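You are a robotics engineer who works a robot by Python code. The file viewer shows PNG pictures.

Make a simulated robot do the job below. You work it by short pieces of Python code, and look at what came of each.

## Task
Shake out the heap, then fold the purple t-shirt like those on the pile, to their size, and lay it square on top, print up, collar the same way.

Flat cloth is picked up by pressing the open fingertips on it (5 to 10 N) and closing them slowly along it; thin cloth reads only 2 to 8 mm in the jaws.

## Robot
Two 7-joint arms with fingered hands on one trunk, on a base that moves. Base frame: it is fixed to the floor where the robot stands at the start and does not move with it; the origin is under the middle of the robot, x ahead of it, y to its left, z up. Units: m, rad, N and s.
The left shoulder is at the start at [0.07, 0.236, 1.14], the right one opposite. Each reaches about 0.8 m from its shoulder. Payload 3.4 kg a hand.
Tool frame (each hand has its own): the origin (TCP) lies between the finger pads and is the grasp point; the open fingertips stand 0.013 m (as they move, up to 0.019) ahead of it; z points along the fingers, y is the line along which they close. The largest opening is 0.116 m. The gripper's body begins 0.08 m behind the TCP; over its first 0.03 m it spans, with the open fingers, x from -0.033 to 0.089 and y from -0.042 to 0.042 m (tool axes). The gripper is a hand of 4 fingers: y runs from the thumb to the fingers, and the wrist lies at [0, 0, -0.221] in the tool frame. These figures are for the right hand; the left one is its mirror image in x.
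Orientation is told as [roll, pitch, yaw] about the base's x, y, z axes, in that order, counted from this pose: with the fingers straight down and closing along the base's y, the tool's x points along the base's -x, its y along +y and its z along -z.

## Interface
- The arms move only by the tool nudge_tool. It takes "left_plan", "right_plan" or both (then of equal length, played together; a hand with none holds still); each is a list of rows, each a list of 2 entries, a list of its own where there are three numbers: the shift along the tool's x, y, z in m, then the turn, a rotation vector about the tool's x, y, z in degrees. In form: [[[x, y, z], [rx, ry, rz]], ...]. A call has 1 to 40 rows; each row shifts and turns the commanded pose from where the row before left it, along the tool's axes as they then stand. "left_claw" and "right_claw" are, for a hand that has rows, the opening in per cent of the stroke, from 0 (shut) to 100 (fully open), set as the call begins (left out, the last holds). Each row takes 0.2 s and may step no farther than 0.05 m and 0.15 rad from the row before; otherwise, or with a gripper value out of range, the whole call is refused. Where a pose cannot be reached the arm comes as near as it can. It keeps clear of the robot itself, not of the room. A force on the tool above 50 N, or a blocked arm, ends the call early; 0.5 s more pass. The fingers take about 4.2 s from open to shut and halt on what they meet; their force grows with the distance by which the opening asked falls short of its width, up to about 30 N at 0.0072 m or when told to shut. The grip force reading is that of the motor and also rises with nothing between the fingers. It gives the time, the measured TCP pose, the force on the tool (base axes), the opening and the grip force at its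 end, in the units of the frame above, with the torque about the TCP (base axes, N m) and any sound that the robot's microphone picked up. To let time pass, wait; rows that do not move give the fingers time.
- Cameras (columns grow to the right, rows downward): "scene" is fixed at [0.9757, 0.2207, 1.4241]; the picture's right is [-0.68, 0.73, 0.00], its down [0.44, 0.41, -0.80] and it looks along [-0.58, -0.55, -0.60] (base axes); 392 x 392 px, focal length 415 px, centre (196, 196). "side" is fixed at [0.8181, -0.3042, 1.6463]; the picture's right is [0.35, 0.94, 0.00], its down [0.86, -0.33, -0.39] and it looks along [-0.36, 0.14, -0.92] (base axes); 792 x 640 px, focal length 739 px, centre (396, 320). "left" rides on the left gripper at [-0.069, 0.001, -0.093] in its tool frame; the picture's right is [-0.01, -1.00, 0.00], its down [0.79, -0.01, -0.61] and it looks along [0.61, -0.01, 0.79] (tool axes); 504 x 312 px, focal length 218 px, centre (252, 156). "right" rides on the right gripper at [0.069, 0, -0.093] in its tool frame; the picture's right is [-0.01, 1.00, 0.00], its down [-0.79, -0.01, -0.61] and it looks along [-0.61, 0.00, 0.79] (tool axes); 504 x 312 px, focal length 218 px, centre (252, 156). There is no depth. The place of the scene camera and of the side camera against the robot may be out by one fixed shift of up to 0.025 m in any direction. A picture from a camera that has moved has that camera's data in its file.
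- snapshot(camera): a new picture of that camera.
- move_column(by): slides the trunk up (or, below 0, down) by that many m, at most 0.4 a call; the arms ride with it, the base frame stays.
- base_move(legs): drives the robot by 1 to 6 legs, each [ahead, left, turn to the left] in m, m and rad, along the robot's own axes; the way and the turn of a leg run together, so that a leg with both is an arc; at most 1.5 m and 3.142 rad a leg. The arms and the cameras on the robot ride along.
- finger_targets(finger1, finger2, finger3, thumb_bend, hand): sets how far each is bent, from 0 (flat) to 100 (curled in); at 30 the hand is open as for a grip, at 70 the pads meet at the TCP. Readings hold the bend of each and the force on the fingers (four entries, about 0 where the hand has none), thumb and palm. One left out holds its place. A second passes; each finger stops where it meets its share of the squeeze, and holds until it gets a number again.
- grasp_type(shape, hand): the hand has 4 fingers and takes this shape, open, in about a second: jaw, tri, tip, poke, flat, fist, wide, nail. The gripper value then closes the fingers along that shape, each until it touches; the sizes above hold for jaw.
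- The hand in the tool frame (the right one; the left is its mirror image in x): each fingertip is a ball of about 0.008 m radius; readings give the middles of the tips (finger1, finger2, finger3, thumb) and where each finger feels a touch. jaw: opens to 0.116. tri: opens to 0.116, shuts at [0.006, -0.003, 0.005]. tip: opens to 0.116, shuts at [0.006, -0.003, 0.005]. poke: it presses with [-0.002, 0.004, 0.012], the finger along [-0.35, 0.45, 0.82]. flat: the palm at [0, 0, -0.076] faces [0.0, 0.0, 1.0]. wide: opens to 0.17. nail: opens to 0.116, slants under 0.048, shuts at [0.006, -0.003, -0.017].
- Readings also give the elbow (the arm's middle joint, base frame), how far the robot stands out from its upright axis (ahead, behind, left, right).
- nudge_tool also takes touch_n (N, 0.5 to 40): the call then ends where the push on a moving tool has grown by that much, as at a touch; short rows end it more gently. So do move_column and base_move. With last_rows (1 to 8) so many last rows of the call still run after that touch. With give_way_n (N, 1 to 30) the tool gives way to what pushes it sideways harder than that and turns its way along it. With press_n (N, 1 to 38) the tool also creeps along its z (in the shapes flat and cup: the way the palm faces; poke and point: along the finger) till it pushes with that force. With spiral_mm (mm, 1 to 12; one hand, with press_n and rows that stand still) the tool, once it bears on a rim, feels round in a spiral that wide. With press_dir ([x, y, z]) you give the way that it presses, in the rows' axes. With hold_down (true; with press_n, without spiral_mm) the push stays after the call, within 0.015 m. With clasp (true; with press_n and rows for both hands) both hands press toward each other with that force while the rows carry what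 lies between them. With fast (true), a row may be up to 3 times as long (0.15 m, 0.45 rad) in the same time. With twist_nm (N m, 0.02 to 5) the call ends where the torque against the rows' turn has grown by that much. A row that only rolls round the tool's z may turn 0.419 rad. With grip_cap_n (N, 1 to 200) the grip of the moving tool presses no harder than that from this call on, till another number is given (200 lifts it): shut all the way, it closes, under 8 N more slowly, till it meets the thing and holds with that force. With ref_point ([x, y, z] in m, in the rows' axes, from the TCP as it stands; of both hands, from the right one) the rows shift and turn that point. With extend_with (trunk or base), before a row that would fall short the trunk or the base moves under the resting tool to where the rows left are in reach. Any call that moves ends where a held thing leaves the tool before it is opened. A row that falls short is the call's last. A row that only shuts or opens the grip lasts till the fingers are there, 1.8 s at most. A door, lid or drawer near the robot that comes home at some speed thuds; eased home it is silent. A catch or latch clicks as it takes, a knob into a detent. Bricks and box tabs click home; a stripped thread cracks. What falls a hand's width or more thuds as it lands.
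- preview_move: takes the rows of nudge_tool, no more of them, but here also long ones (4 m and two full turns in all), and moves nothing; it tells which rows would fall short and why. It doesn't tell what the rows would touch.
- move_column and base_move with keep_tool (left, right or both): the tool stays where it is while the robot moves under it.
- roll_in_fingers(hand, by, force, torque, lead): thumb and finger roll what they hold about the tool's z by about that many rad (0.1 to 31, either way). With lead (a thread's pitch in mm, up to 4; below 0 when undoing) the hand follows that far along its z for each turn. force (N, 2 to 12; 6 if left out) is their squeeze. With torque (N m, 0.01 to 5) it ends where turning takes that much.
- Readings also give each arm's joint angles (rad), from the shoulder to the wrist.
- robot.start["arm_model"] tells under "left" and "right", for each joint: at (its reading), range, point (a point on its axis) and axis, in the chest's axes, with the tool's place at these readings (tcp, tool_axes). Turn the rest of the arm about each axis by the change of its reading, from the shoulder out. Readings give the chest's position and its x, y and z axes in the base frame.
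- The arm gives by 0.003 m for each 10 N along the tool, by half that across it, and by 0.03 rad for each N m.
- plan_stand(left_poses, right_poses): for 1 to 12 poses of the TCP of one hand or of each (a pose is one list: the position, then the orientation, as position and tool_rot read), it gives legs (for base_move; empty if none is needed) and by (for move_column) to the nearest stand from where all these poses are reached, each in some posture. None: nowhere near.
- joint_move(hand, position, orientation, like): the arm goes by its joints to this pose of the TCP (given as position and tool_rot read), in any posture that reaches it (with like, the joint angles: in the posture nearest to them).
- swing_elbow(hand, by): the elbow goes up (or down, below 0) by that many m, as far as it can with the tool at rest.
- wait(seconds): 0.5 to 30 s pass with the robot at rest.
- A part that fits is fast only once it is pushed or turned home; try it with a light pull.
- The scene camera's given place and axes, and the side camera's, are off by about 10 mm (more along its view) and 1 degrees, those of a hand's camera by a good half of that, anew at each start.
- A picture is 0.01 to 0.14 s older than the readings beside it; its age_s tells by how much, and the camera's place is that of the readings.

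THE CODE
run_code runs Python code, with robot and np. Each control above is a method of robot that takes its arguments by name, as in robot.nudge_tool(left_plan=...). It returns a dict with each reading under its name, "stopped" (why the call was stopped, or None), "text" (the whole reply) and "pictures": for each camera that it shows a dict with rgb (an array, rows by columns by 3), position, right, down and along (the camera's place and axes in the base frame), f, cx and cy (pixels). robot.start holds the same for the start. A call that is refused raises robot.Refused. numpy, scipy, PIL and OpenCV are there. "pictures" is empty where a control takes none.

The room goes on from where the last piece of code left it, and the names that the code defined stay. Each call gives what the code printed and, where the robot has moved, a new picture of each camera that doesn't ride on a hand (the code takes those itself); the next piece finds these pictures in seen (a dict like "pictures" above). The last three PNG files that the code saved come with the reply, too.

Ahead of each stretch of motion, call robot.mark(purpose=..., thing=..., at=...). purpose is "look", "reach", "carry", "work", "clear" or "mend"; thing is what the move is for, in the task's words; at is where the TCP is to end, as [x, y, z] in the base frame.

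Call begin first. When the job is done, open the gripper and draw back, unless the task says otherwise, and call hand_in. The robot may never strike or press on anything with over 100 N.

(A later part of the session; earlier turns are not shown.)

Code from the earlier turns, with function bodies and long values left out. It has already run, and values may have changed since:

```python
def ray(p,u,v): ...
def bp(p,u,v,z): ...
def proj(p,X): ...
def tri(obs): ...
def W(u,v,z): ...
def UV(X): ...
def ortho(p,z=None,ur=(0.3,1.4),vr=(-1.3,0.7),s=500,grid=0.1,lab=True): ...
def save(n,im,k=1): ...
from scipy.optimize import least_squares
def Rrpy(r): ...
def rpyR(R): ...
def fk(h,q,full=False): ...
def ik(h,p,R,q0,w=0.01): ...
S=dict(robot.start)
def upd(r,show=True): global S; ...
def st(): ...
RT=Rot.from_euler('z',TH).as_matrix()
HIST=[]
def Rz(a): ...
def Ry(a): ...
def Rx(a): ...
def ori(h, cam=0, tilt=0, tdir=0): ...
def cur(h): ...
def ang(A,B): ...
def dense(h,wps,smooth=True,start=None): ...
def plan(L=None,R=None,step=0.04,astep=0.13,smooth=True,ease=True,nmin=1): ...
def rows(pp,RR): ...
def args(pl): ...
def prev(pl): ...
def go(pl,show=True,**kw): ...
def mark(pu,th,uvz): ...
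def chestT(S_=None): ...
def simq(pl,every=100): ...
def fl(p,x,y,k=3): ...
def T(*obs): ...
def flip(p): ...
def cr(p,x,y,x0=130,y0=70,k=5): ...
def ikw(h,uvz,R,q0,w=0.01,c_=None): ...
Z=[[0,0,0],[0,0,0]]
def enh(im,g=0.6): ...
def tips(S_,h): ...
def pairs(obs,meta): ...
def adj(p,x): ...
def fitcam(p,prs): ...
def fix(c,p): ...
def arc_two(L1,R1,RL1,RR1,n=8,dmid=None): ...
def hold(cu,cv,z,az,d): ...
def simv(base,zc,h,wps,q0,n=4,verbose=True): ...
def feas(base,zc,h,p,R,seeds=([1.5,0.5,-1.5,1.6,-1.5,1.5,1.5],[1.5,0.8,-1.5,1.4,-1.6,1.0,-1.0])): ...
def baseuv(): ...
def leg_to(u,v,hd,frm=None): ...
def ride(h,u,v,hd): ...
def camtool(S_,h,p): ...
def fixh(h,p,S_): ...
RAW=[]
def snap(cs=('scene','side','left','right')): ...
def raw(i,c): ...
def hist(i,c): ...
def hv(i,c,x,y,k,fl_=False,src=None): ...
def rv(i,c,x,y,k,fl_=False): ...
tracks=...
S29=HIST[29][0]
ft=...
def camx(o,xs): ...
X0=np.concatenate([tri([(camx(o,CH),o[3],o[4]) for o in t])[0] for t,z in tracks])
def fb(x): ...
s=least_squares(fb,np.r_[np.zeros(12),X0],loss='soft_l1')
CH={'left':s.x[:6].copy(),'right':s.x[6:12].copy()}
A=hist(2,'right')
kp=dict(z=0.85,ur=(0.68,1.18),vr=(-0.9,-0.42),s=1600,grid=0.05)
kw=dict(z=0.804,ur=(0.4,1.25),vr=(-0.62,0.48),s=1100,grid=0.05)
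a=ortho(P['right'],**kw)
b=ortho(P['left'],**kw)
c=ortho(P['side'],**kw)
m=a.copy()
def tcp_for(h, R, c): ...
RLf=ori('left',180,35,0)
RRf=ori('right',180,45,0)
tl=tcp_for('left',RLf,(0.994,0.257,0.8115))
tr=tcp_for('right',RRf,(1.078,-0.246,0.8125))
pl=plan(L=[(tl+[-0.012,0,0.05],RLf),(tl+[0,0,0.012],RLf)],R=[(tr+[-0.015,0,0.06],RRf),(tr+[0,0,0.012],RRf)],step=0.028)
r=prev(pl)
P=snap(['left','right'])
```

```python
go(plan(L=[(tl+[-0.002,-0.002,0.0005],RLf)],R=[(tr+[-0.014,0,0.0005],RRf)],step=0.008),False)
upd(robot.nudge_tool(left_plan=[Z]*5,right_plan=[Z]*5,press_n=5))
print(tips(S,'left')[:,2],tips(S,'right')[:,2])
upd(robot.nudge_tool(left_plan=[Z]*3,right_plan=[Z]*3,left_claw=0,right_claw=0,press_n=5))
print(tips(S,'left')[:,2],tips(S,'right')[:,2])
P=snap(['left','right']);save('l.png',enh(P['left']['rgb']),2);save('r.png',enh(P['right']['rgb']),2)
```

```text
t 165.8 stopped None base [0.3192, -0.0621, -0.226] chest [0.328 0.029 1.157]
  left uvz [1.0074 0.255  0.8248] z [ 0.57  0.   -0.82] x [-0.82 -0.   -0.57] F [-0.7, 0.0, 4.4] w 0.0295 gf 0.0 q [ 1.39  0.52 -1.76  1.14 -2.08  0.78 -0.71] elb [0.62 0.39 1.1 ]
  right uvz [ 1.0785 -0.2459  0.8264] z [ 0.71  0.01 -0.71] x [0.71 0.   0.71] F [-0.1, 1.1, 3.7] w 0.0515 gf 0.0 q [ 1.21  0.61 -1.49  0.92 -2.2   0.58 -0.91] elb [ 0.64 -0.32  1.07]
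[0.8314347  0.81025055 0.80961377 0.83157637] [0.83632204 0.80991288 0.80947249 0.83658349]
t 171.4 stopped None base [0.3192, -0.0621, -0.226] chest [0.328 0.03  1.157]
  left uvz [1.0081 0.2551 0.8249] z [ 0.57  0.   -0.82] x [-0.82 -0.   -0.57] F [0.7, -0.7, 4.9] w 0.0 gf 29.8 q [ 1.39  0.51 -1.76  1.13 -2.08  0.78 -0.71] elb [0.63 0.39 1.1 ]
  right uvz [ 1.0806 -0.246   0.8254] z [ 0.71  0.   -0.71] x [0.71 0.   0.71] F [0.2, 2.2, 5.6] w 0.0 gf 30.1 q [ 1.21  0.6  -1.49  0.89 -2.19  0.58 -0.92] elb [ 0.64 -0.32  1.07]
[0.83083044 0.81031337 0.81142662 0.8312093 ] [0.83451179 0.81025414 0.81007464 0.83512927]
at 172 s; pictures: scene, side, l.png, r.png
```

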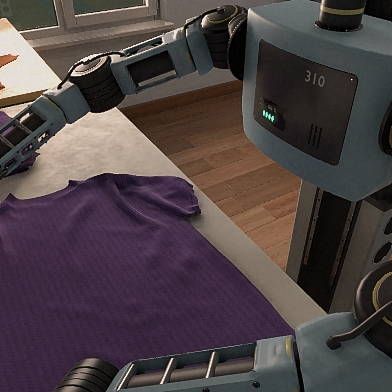

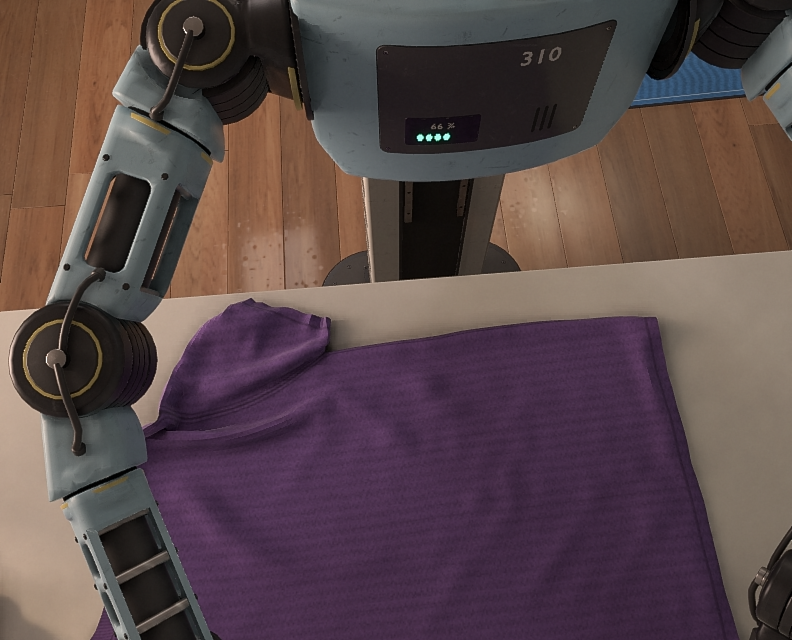

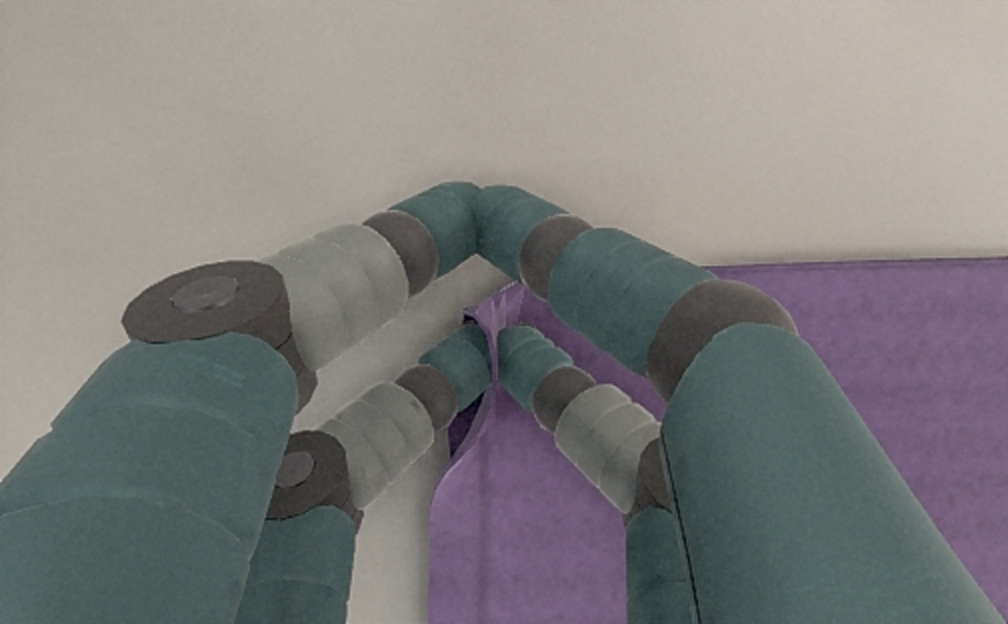

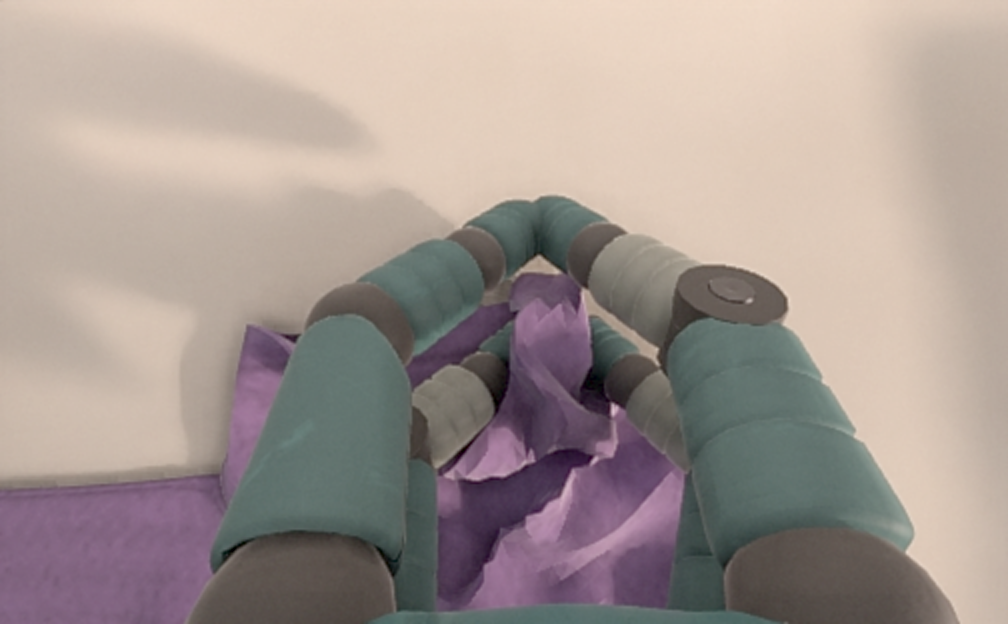

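```python
def cw(h,c,R): return (tcp_for(h,R,c),R)
Lw=[cw('left',(0.982,0.255,0.845),ori('left',180,38,0)),cw('left',(0.95,0.255,0.875),ori('left',180,43,0)),cw('left',(0.905,0.255,0.885),ori('left',180,48,0))]
Rw=[cw('right',(1.05,-0.246,0.87),ori('right',180,48,0)),cw('right',(0.99,-0.246,0.925),ori('right',180,52,0)),cw('right',(0.905,-0.246,0.945),ori('right',180,55,0))]
pl=plan(L=Lw,R=Rw,step=0.025);r=prev(pl)
mark('work','fold the t-shirt\'s far side in',Lw[-1][0])
if 'every row is in reach' in r['text']: go(pl)
P=snap();save('l.png',enh(P['left']['rgb']),2);save('r.png',enh(P['right']['rgb']),2)
```

```text
rows 10
every row is in reach
left fingertips at the last pose, as now bent (base frame): [[0.968, -0.002, 0.91], [0.941, 0.002, 0.883], [0.939, -0.007, 0.883], [0.964, -0.01, 0.91]]
right fingertips at the last pose, as now bent (base frame): [[0.824, -0.498, 0.972], [0.797, -0.502, 0.943], [0.801, -0.485, 0.943], [0.825, -0.488, 0.973]]
t 176.2 stopped None base [0.3192, -0.0621, -0.226] chest [0.329 0.029 1.157]
  left uvz [0.9149 0.2556 0.8998] z [ 0.75 -0.01 -0.67] x [-0.67  0.   -0.75] F [0.7, -0.8, -1.6] w 0.0 gf 30.0 q [ 1.43  0.94 -1.74  1.92 -2.59  0.95 -0.24] elb [0.56 0.48 1.13]
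  right uvz [ 0.9124 -0.2462  0.9601] z [ 0.82 -0.   -0.57] x [ 0.57 -0.    0.82] F [1.6, 1.1, -0.3] w 0.0 gf 30.0 q [ 1.19  1.32 -1.39  2.13 -2.64  0.94 -0.35] elb [ 0.51 -0.46  1.13]
at 177 s; pictures: scene, side, l.png, r.png
```

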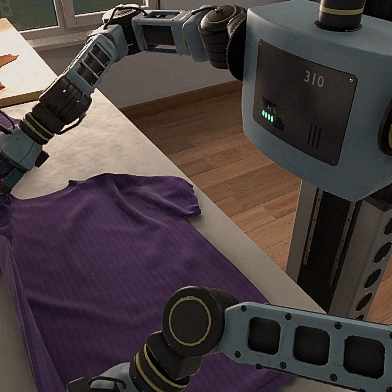

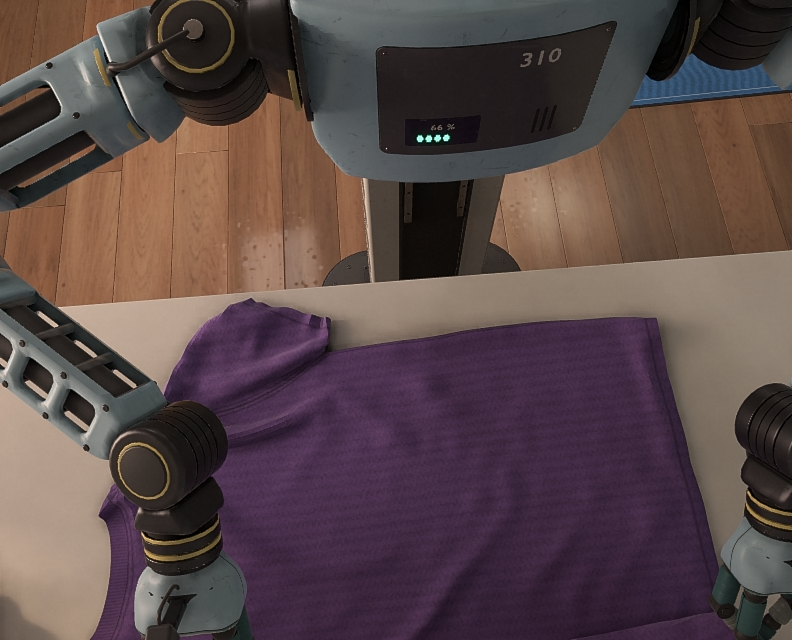

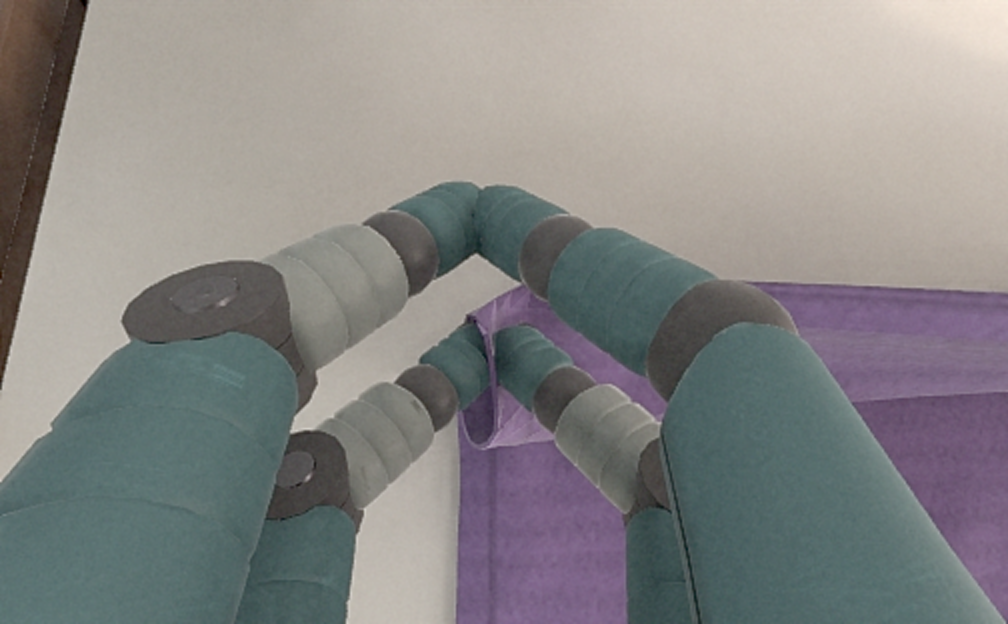

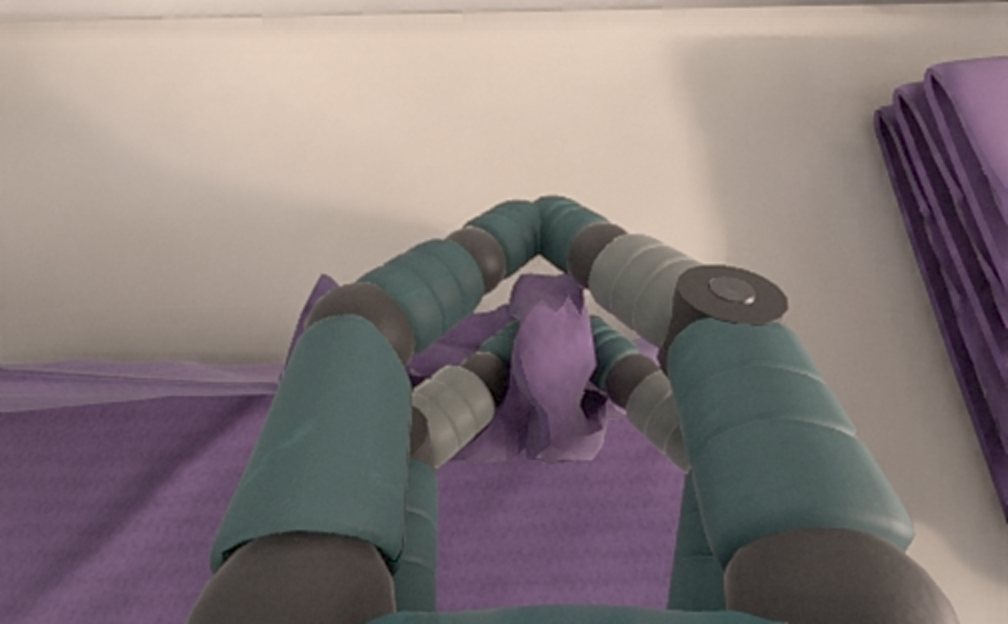

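```python
Lw=[cw('left',(0.875,0.255,0.875),ori('left',180,60,0)),cw('left',(0.852,0.255,0.85),ori('left',180,70,0))]
Rw=[cw('right',(0.83,-0.246,0.92),ori('right',180,63,0)),cw('right',(0.775,-0.246,0.86),ori('right',180,70,0))]
pl=plan(L=Lw,R=Rw,step=0.022);r=prev(pl);simq(pl)
mark('work','fold the t-shirt\'s far side in',Lw[-1][0])
if 'every row is in reach' in r['text']: go(pl)
P=snap();save('l.png',enh(P['left']['rgb']),2);save('r.png',enh(P['right']['rgb']),2)
def mosaic(P,z=0.812,**k):
    kk=dict(kw,z=z);kk.update(k)
    return [enh(ortho(P[c],**kk),0.7) for c in ['scene','side']]
save('o.png',mosaic(P)[0])
```

```text
rows 8
left hand would fall short: row 3, 4, 5, 6, 7, 8 (row 3: joint 5 at its end (1 is at the shoulder); short by 0.005 m and 0.035 rad; another posture of the arm reaches the last pose; with extend_with the robot looks for a place from which the rows are in reach)
right hand would fall short: row 3, 4, 5, 6, 7, 8 (row 3: joint 5 at its end (1 is at the shoulder); short by 0.017 m and 0.035 rad; another posture of the arm reaches the last pose; with extend_with the robot looks for a place from which the rows are in reach)
left fingertips at the last pose, as now bent (base frame): [[0.904, 0.015, 0.885], [0.889, 0.017, 0.85], [0.886, 0.007, 0.85], [0.901, 0.007, 0.885]]
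right fingertips at the last pose, as now bent (base frame): [[0.691, -0.46, 0.895], [0.671, -0.467, 0.86], [0.675, -0.449, 0.861], [0.691, -0.45, 0.896]]
left end [ 1.91  0.5  -2.52  2.09 -2.81  1.24  0.67] maxerr 0.0494
right end [-0.55 -0.34  0.31  2.41 -2.61  0.69 -2.24] maxerr 0.0105
at 179 s; pictures: scene, side, l.png, r.png, o.png
```

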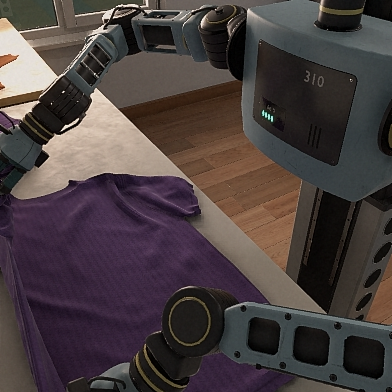

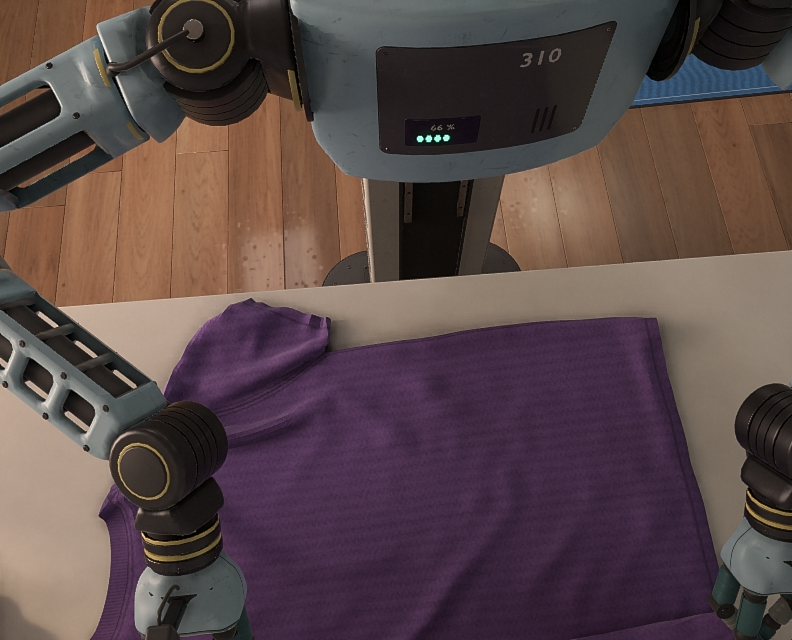

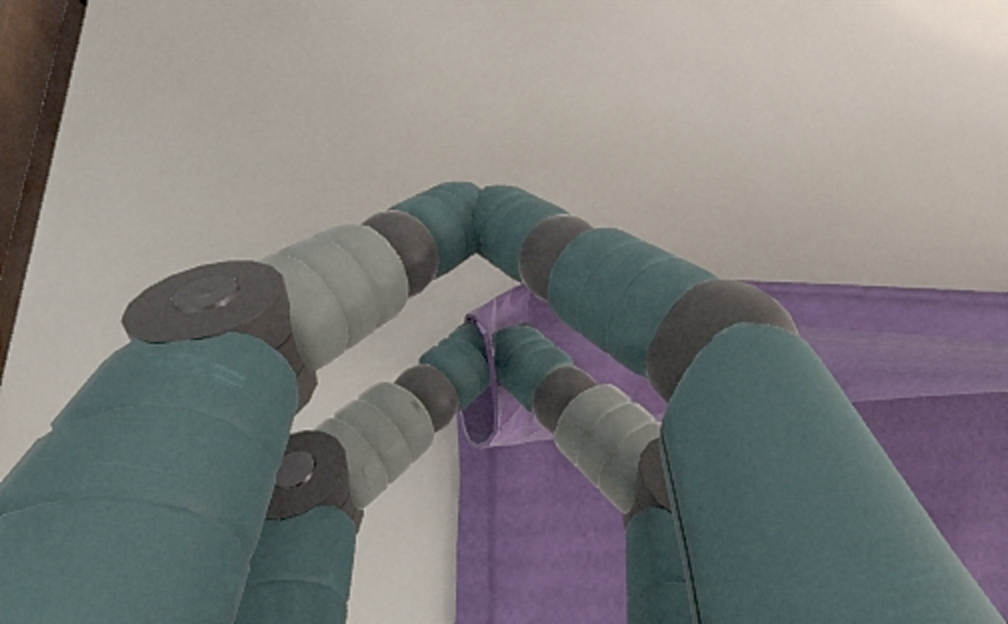

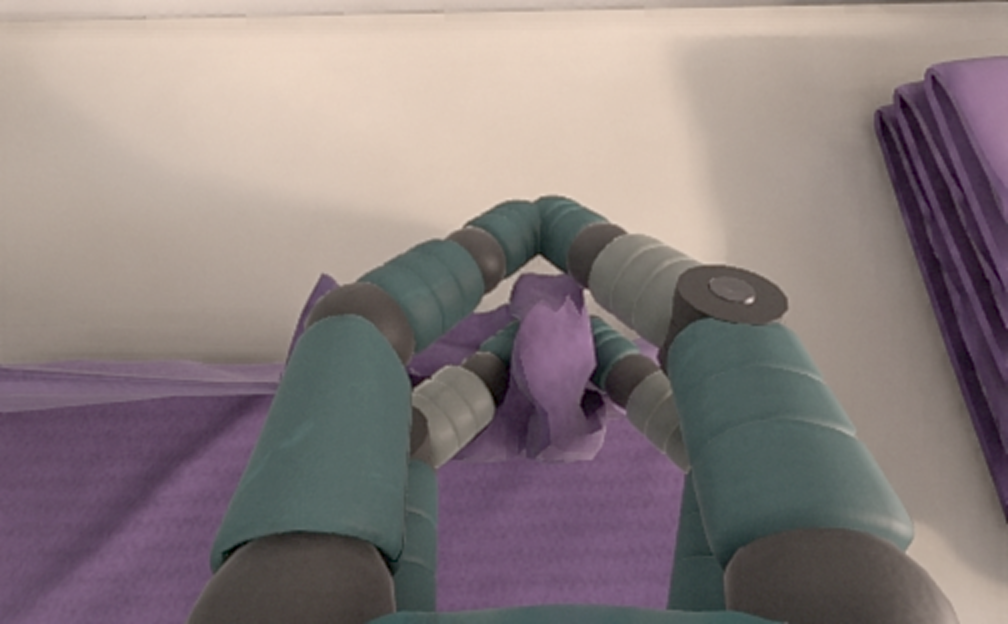

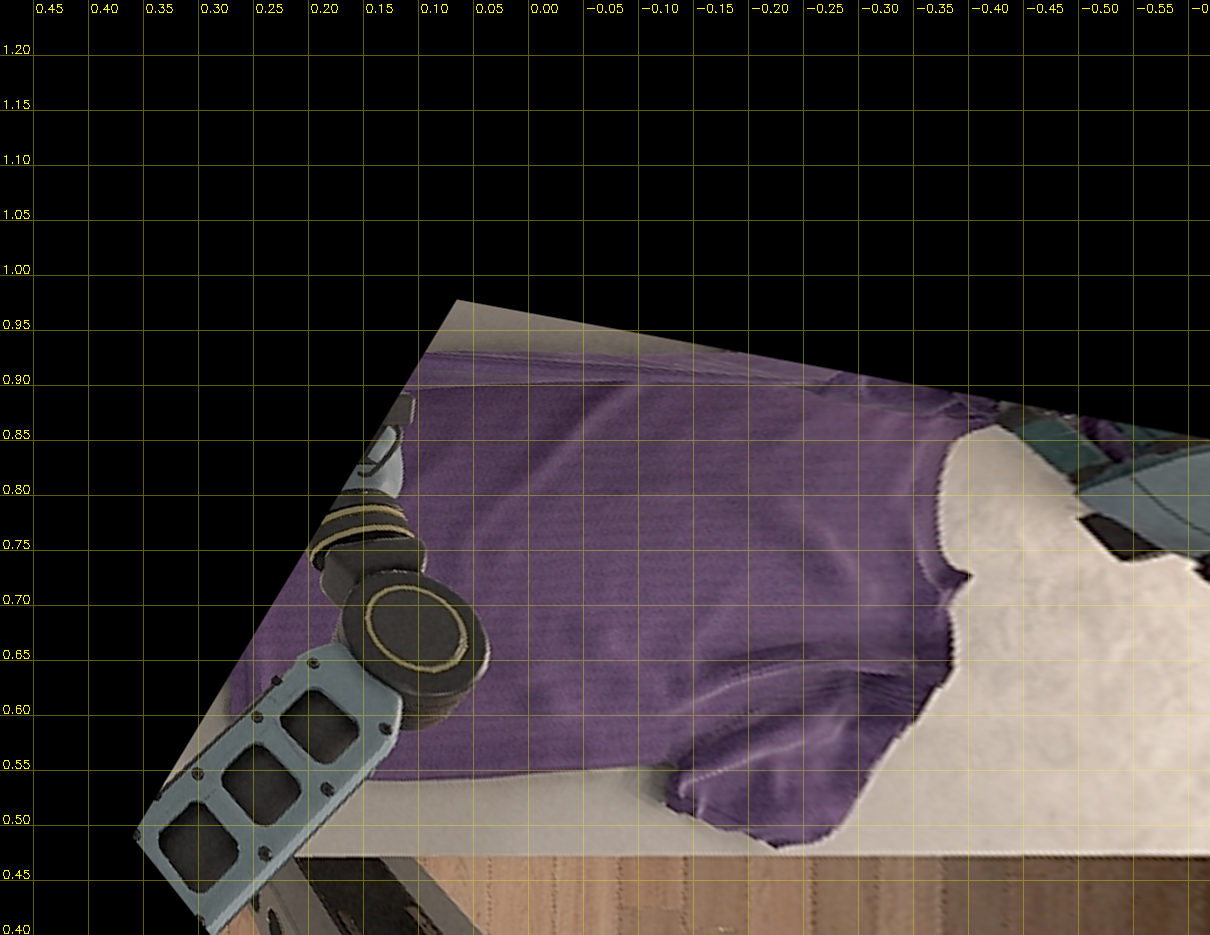

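```python
for tL,yL,tR,yR in [(52,-12,50,20),(48,0,45,0),(48,-15,45,25),(44,-15,40,25)]:
    Lw=[cw('left',(0.875,0.255,0.872),ori('left',180+yL/2,(48+tL)/2,yL/2)),cw('left',(0.852,0.255,0.842),ori('left',180+yL,tL,yL))]
    Rw=[cw('right',(0.83,-0.246,0.92),ori('right',180+yR/2,(55+tR)/2,yR/2)),cw('right',(0.775,-0.246,0.852),ori('right',180+yR,tR,yR))]
    pl=plan(L=Lw,R=Rw,step=0.022);print(tL,yL,tR,yR);r=robot.preview_move(**args(pl));print(r['text'].split('left fingertips')[0][:420]);simq(pl)
```

```text
52 -12 50 20
every row is in reach

left end [ 0.66  1.08 -1.09  2.07 -2.81  0.81 -0.58] maxerr 0.0001
right end [ 1.41  1.69 -1.99  2.35 -2.81  0.47 -0.51] maxerr 0.0001
48 0 45 0
every row is in reach

left end [ 1.42  0.99 -1.91  2.06 -2.79  0.98 -0.03] maxerr 0.0
right end [-0.28  1.39 -0.22  2.41 -2.81  1.   -0.34] maxerr 0.0004
48 -15 45 25
every row is in reach

left end [ 1.34  1.11 -1.8   2.04 -2.69  0.7  -0.39] maxerr 0.0
right end [ 0.99  1.67 -1.51  2.3  -2.44  0.45 -0.84] maxerr 0.0
44 -15 40 25
every row is in reach

left end [ 1.35  1.09 -1.78  2.01 -2.54  0.74 -0.5 ] maxerr 0.0
right end [ 1.03  1.63 -1.49  2.29 -2.25  0.57 -0.98] maxerr 0.0
at 182 s; pictures: scene, side
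```

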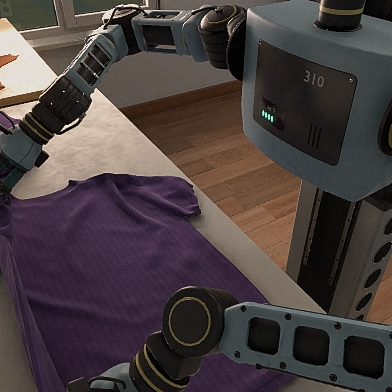

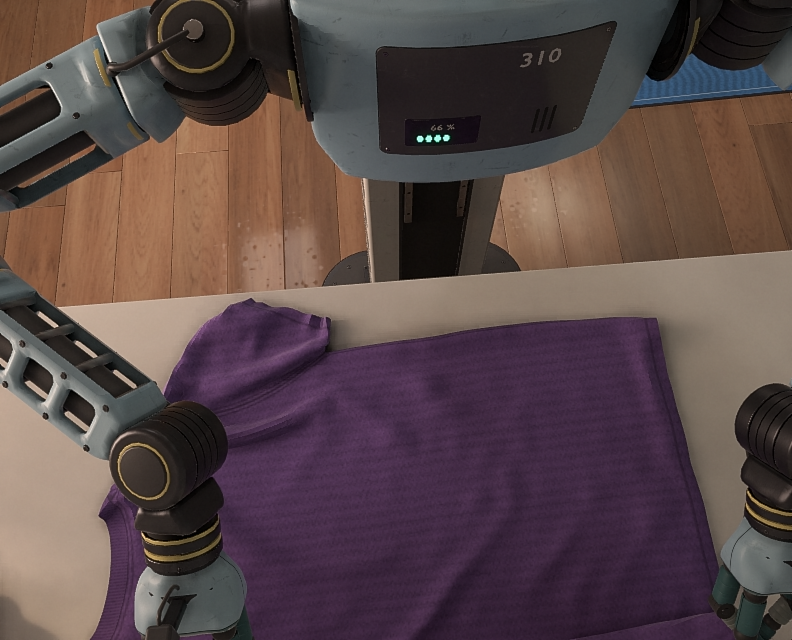

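```python
tL,yL,tR,yR=50,-10,47,20
Lw=[cw('left',(0.875,0.255,0.872),ori('left',180+yL/2,(48+tL)/2,yL/2)),cw('left',(0.852,0.255,0.842),ori('left',180+yL,tL,yL))]
Rw=[cw('right',(0.83,-0.246,0.92),ori('right',180+yR/2,(55+tR)/2,yR/2)),cw('right',(0.775,-0.246,0.852),ori('right',180+yR,tR,yR))]
pl=plan(L=Lw,R=Rw,step=0.022)
mark('work','fold the t-shirt\'s far side in',Lw[-1][0])
go(pl)
P=snap();save('l.png',enh(P['left']['rgb']),2);save('r.png',enh(P['right']['rgb']),2)
save('o.png',mosaic(P)[0])
```

```text
t 184.7 stopped None base [0.3192, -0.0621, -0.226] chest [0.328 0.029 1.156]
  left uvz [0.8601 0.2539 0.8599] z [ 0.75 -0.13 -0.65] x [-0.64  0.11 -0.76] F [0.7, -1.6, -1.5] w 0.0 gf 30.3 q [ 1.34  1.09 -1.83  2.07 -2.82  0.79 -0.22] elb [0.52 0.51 1.12]
  right uvz [ 0.7835 -0.2426  0.8692] z [ 0.69  0.25 -0.68] x [0.64 0.23 0.73] F [2.0, 1.0, -0.2] w 0.0 gf 30.5 q [ 0.98  1.67 -1.54  2.35 -2.71  0.5  -0.55] elb [ 0.42 -0.48  1.16]
at 185 s; pictures: scene, side, l.png, r.png, o.png
```

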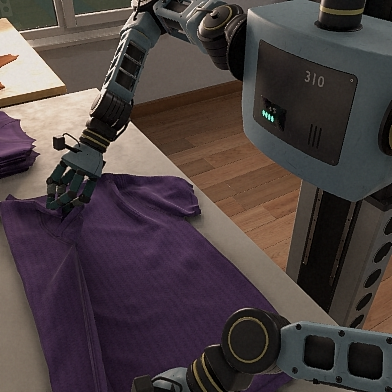

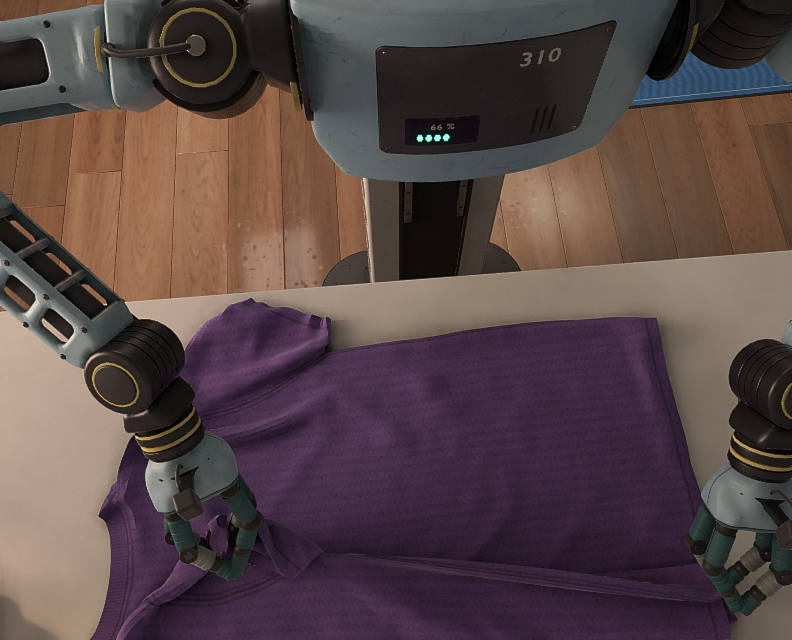

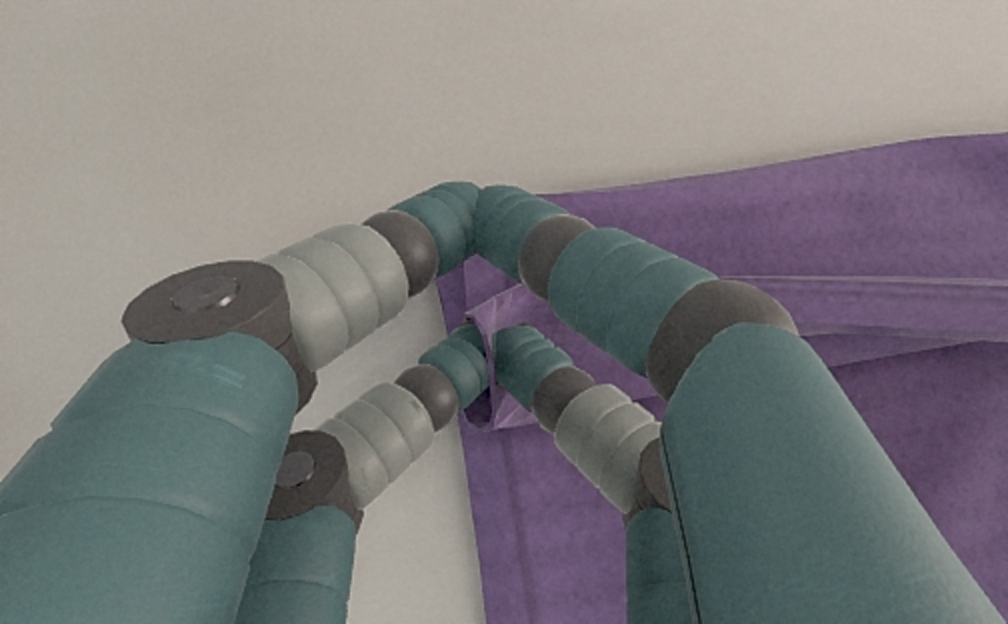

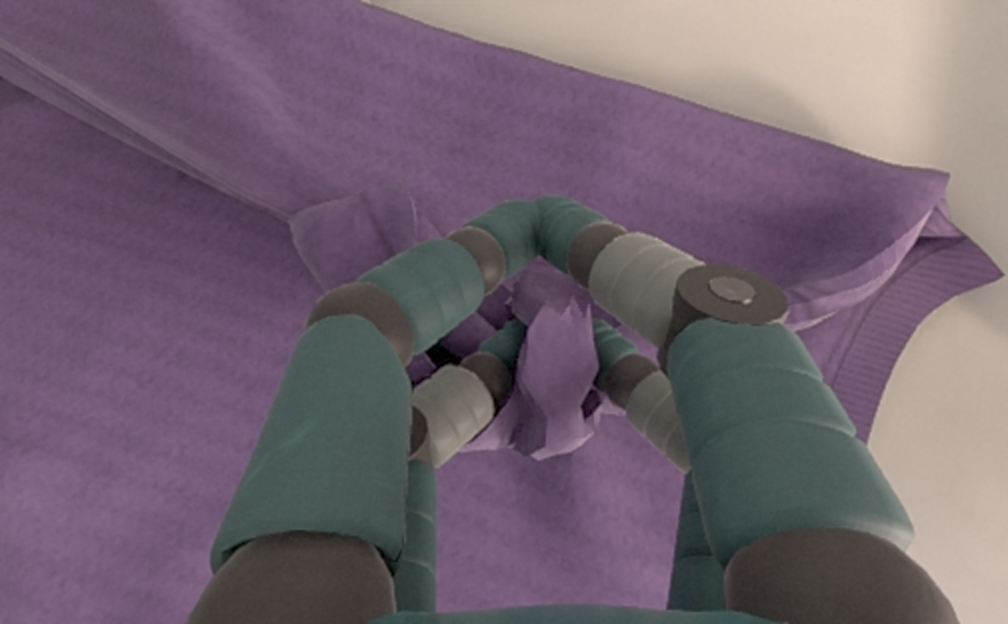

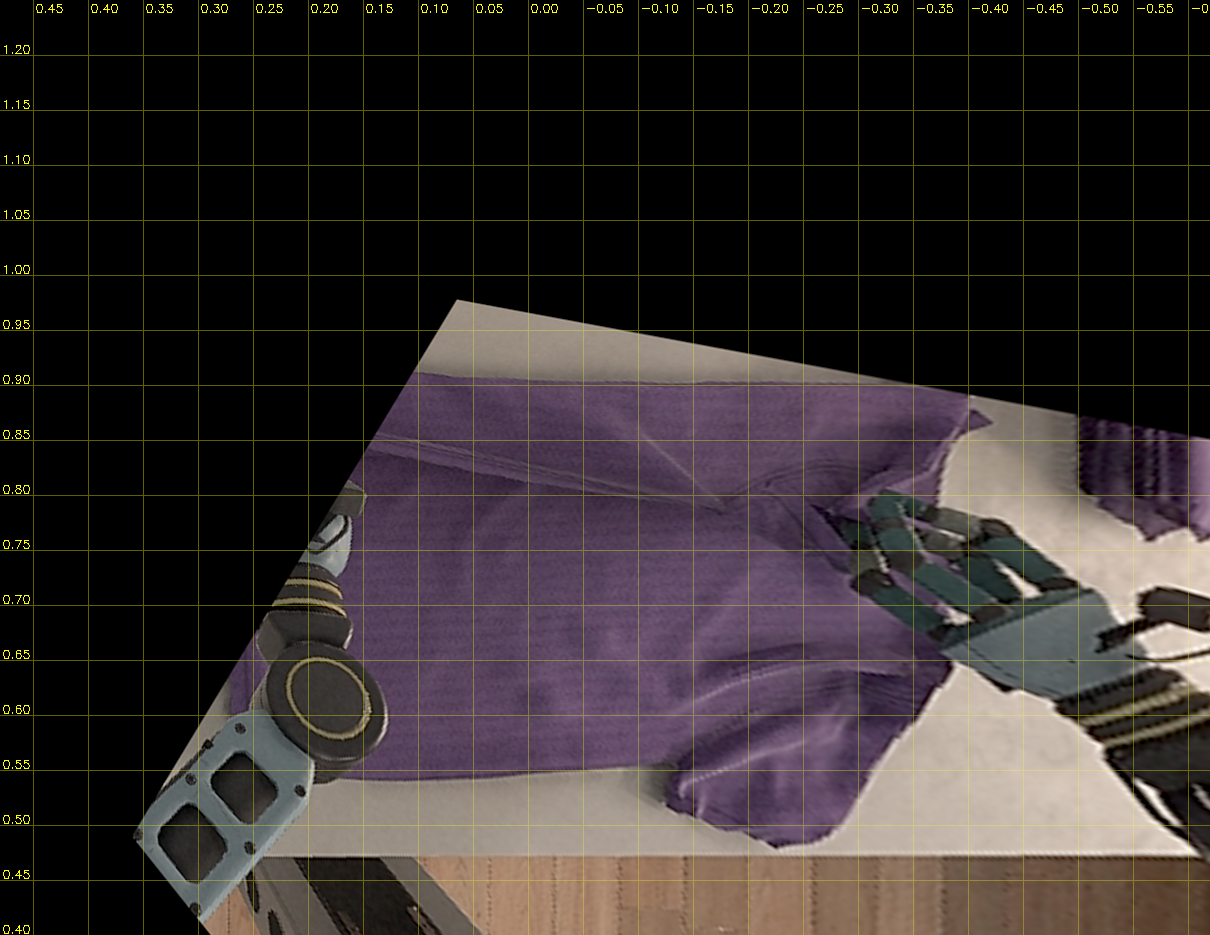

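```python
for z in (0.81,0.82):
    print(z,'L',[np.round(UV(bp(P['left'],x/2,y/2,z))[:2],3) for x,y in [(545,195),(700,178),(850,152),(1000,133)]])
    print(z,'R',[np.round(UV(bp(P['right'],x/2,y/2,z))[:2],3) for x,y in [(370,2),(550,62),(750,122),(948,172),(1004,276)]])
    print(z,'S',[np.round(UV(bp(P['scene'],x,y,z))[:2],3) for x,y in [(54,390),(30,310),(12,250),(0,203)]])
T((P['right'],1004/2,276/2),(P['scene'],8,193))
k2=dict(z=0.812,ur=(0.55,1.05),vr=(-0.52,0.38),s=1400,grid=0.05)
a=ortho(P['right'],**k2);b=ortho(P['left'],**k2);m=a.copy();m[:,:520]=b[:,:520]
save('o.png',enh(m,0.7))
```

```text
0.81 L [array([0.914, 0.229]), array([0.911, 0.166]), array([0.913, 0.104]), array([0.911, 0.04 ])]
0.81 R [array([ 0.905, -0.133]), array([ 0.902, -0.219]), array([ 0.902, -0.308]), array([ 0.906, -0.39 ]), array([ 0.87 , -0.418])]
0.81 S [array([0.91 , 0.102]), array([ 0.905, -0.061]), array([ 0.901, -0.229]), array([ 0.892, -0.401])]
0.82 L [array([0.909, 0.231]), array([0.907, 0.172]), array([0.908, 0.113]), array([0.906, 0.054])]
0.82 R [array([ 0.897, -0.14 ]), array([ 0.894, -0.221]), array([ 0.894, -0.304]), array([ 0.898, -0.381]), array([ 0.864, -0.408])]
0.82 S [array([0.909, 0.108]), array([ 0.905, -0.052]), array([ 0.901, -0.217]), array([ 0.892, -0.386])]
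[ 0.867 -0.414  0.818] [array([ 5.7, -1.6]), array([1. , 0.9])]
at 185 s; pictures: o.png
```

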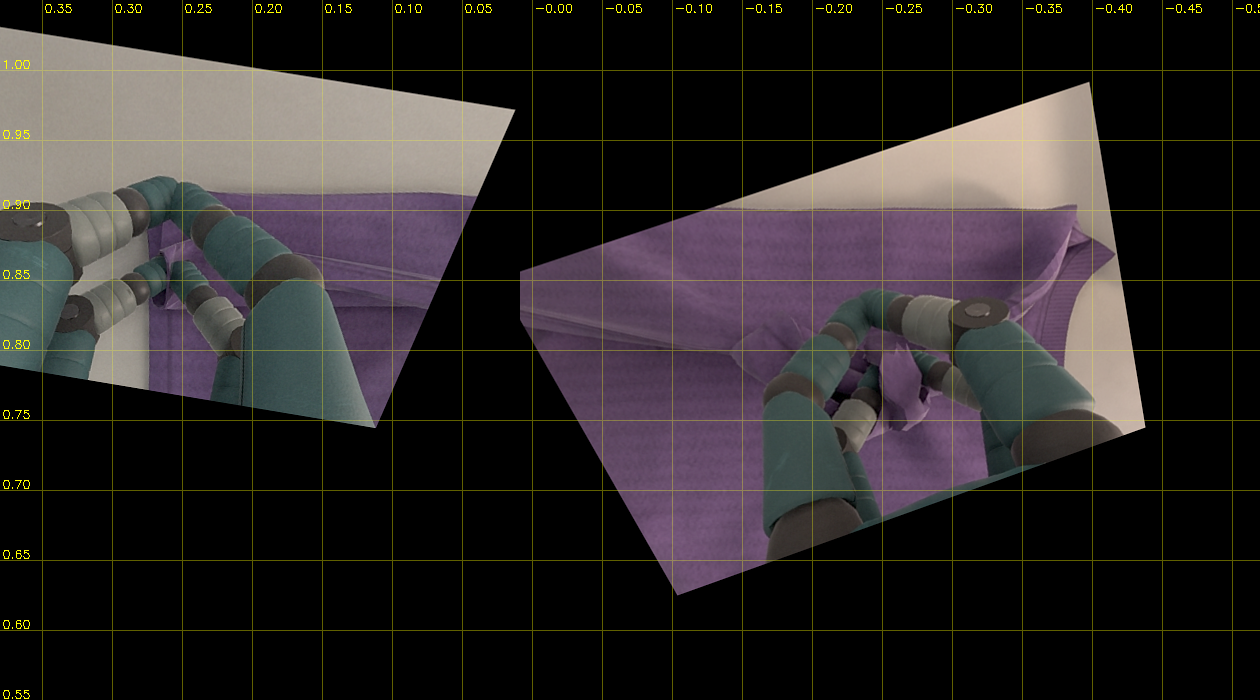

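```python
Rr=ori('right',198,46,18);Rl=ori('left',170,50,-10)
pl=plan(L=[cw('left',(0.852,0.256,0.842),Rl),cw('left',(0.85,0.256,0.836),Rl)],R=[cw('right',(0.805,-0.246,0.862),Rr),cw('right',(0.812,-0.246,0.838),Rr)],step=0.012)
mark('work','fold the t-shirt\'s far side in',UV(pl['right'][0][-1]))
go(pl)
P=snap(['right']);print([np.round(UV(bp(P['right'],x/2,y/2,0.81))[:2],3) for x,y in [(550,62)]]);save('r0.png',enh(ortho(P['right'],**k2),0.7))
mark('clear','the t-shirt\'s far side',UV(pl['right'][0][-1]))
upd(robot.nudge_tool(left_plan=[Z],right_plan=[Z],left_claw=30,right_claw=45))
P=snap();save('l.png',enh(P['left']['rgb']),2);save('r.png',enh(P['right']['rgb']),2)
```

```text
t 186.6 stopped None base [0.3192, -0.0621, -0.226] chest [0.328 0.029 1.156]
  left uvz [0.8583 0.2546 0.8539] z [ 0.76 -0.13 -0.64] x [-0.63  0.11 -0.77] F [0.7, -1.1, -1.3] w 0.0 gf 29.7 q [ 1.31  1.1  -1.82  2.07 -2.86  0.78 -0.19] elb [0.51 0.51 1.11]
  right uvz [ 0.8213 -0.2427  0.8549] z [ 0.68  0.22 -0.69] x [0.66 0.22 0.72] F [1.8, 1.2, -0.3] w 0.0 gf 29.9 q [ 0.97  1.52 -1.49  2.21 -2.63  0.55 -0.59] elb [ 0.46 -0.47  1.14]
[array([ 0.927, -0.226])]
t 187.8 stopped None base [0.3192, -0.0621, -0.226] chest [0.328 0.029 1.156]
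  left uvz [0.8585 0.2548 0.854 ] z [ 0.76 -0.14 -0.64] x [-0.63  0.11 -0.77] F [1.1, -0.4, -1.5] w 0.0347 gf 0.1 q [ 1.31  1.1  -1.82  2.07 -2.86  0.78 -0.19] elb [0.51 0.51 1.11]
  right uvz [ 0.8209 -0.2434  0.8552] z [ 0.68  0.22 -0.69] x [0.66 0.22 0.72] F [1.8, 0.9, -0.4] w 0.0527 gf 0.0 q [ 0.97  1.53 -1.49  2.21 -2.63  0.55 -0.6 ] elb [ 0.46 -0.47  1.14]
at 188 s; pictures: scene, side, r0.png, l.png, r.png
```

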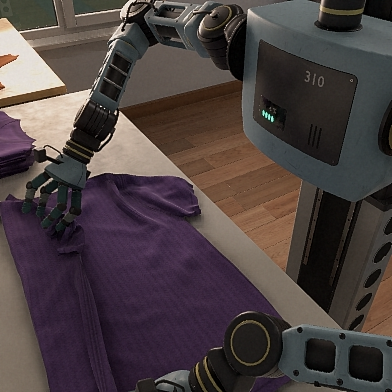

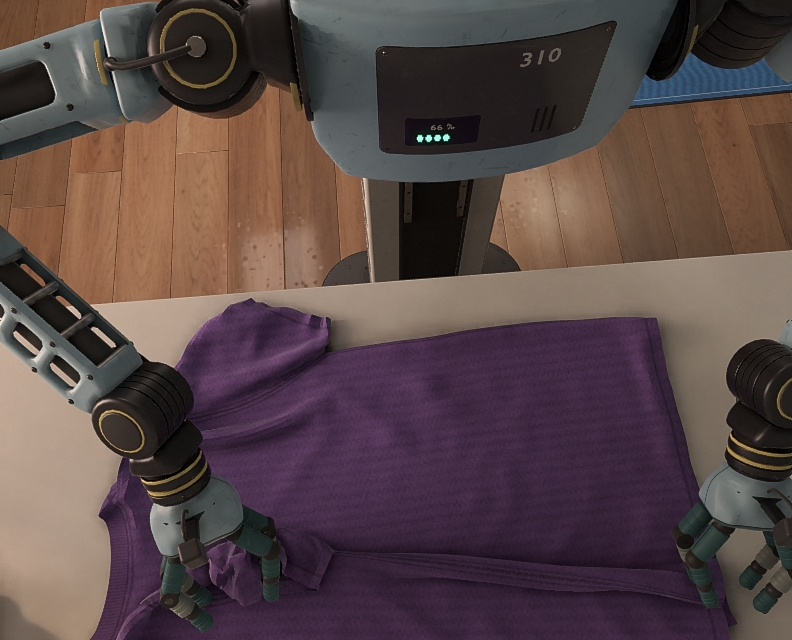

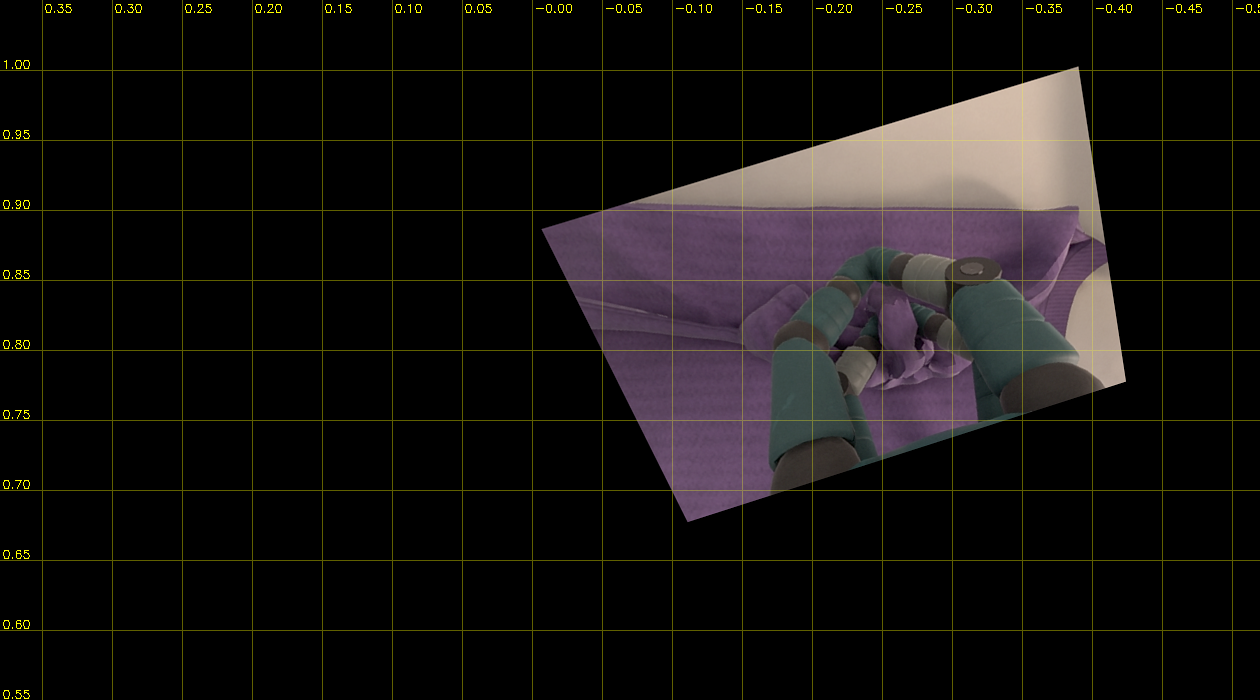

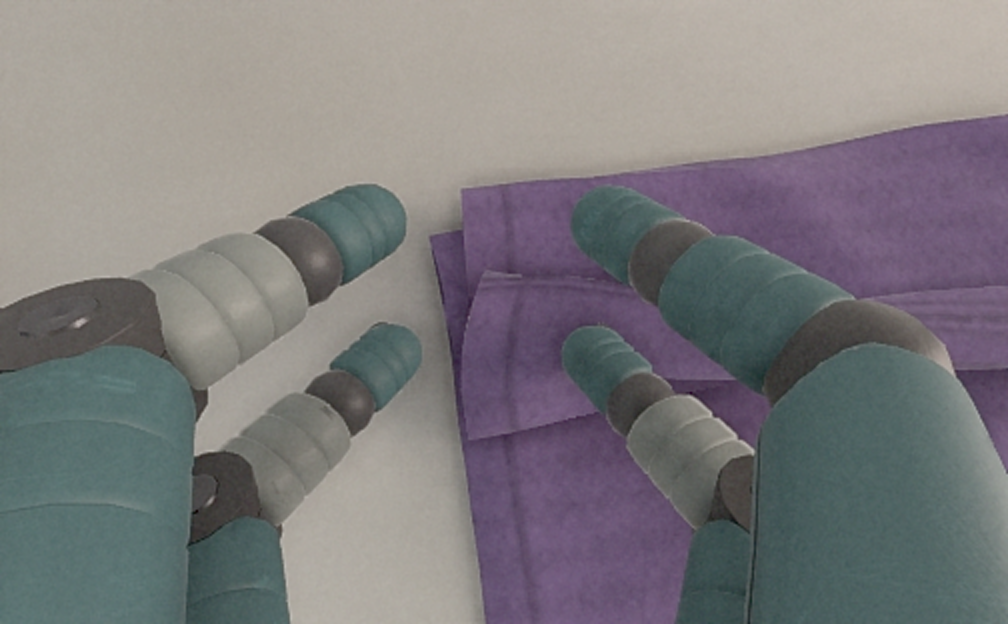

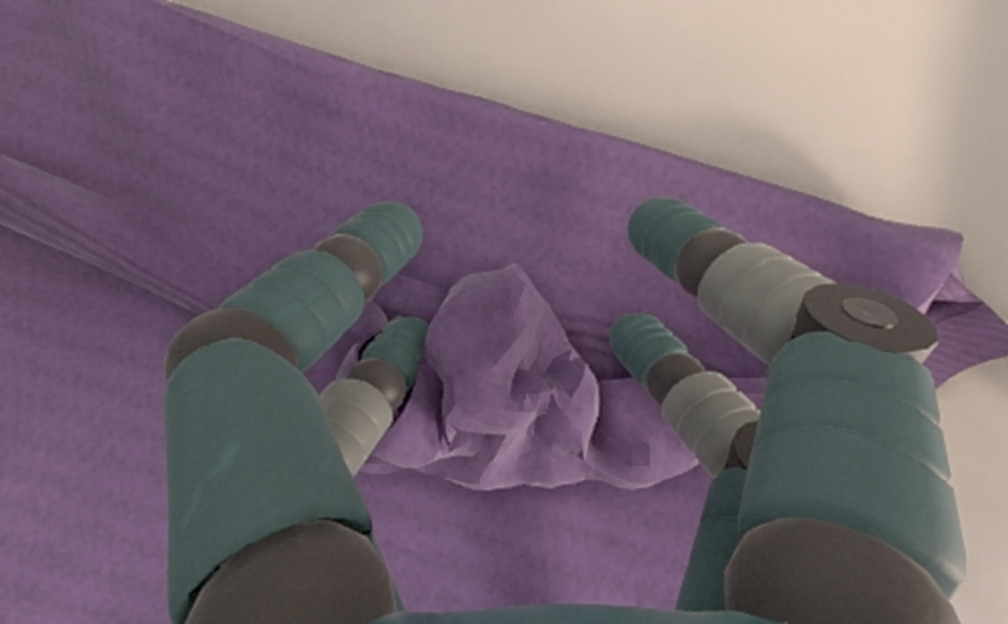

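```python
for z in (0.815,0.825,0.835):
    print(z,'L',[np.round(UV(bp(P['left'],x/2,y/2,z))[:2],3) for x,y in [(463,188),(430,235),(485,272),(560,280),(468,440),(560,420),(900,293),(900,372)]])
    print(z,'R',[np.round(UV(bp(P['right'],x/2,y/2,z))[:2],3) for x,y in [(515,265),(440,300),(598,385),(480,487),(695,467),(370,462)]])
save('s.png',enh(P['side']['rgb'][490:640,140:400].copy(),0.55),4)
save('sc.png',enh(P['scene']['rgb'][170:392,0:150].copy(),0.5),5)
```

```text
0.815 L [array([0.915, 0.26 ]), array([0.899, 0.275]), array([0.882, 0.257]), array([0.875, 0.232]), array([0.827, 0.271]), array([0.828, 0.241]), array([0.851, 0.115]), array([0.825, 0.126])]
0.815 R [array([ 0.843, -0.238]), array([ 0.823, -0.216]), array([ 0.811, -0.278]), array([ 0.767, -0.249]), array([ 0.795, -0.316]), array([ 0.763, -0.212])]
0.825 L [array([0.909, 0.26 ]), array([0.894, 0.274]), array([0.878, 0.257]), array([0.872, 0.234]), array([0.827, 0.271]), array([0.828, 0.242]), array([0.85 , 0.125]), array([0.825, 0.135])]
0.825 R [array([ 0.84 , -0.239]), array([ 0.822, -0.218]), array([ 0.811, -0.276]), array([ 0.769, -0.249]), array([ 0.795, -0.311]), array([ 0.766, -0.214])]
0.835 L [array([0.904, 0.26 ]), array([0.89 , 0.273]), array([0.875, 0.258]), array([0.869, 0.236]), array([0.828, 0.27 ]), array([0.829, 0.243]), array([0.849, 0.135]), array([0.826, 0.144])]
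0.835 R [array([ 0.838, -0.239]), array([ 0.821, -0.22 ]), array([ 0.81 , -0.274]), array([ 0.772, -0.249]), array([ 0.796, -0.307]), array([ 0.769, -0.216])]
at 188 s; pictures: s.png, sc.png
```

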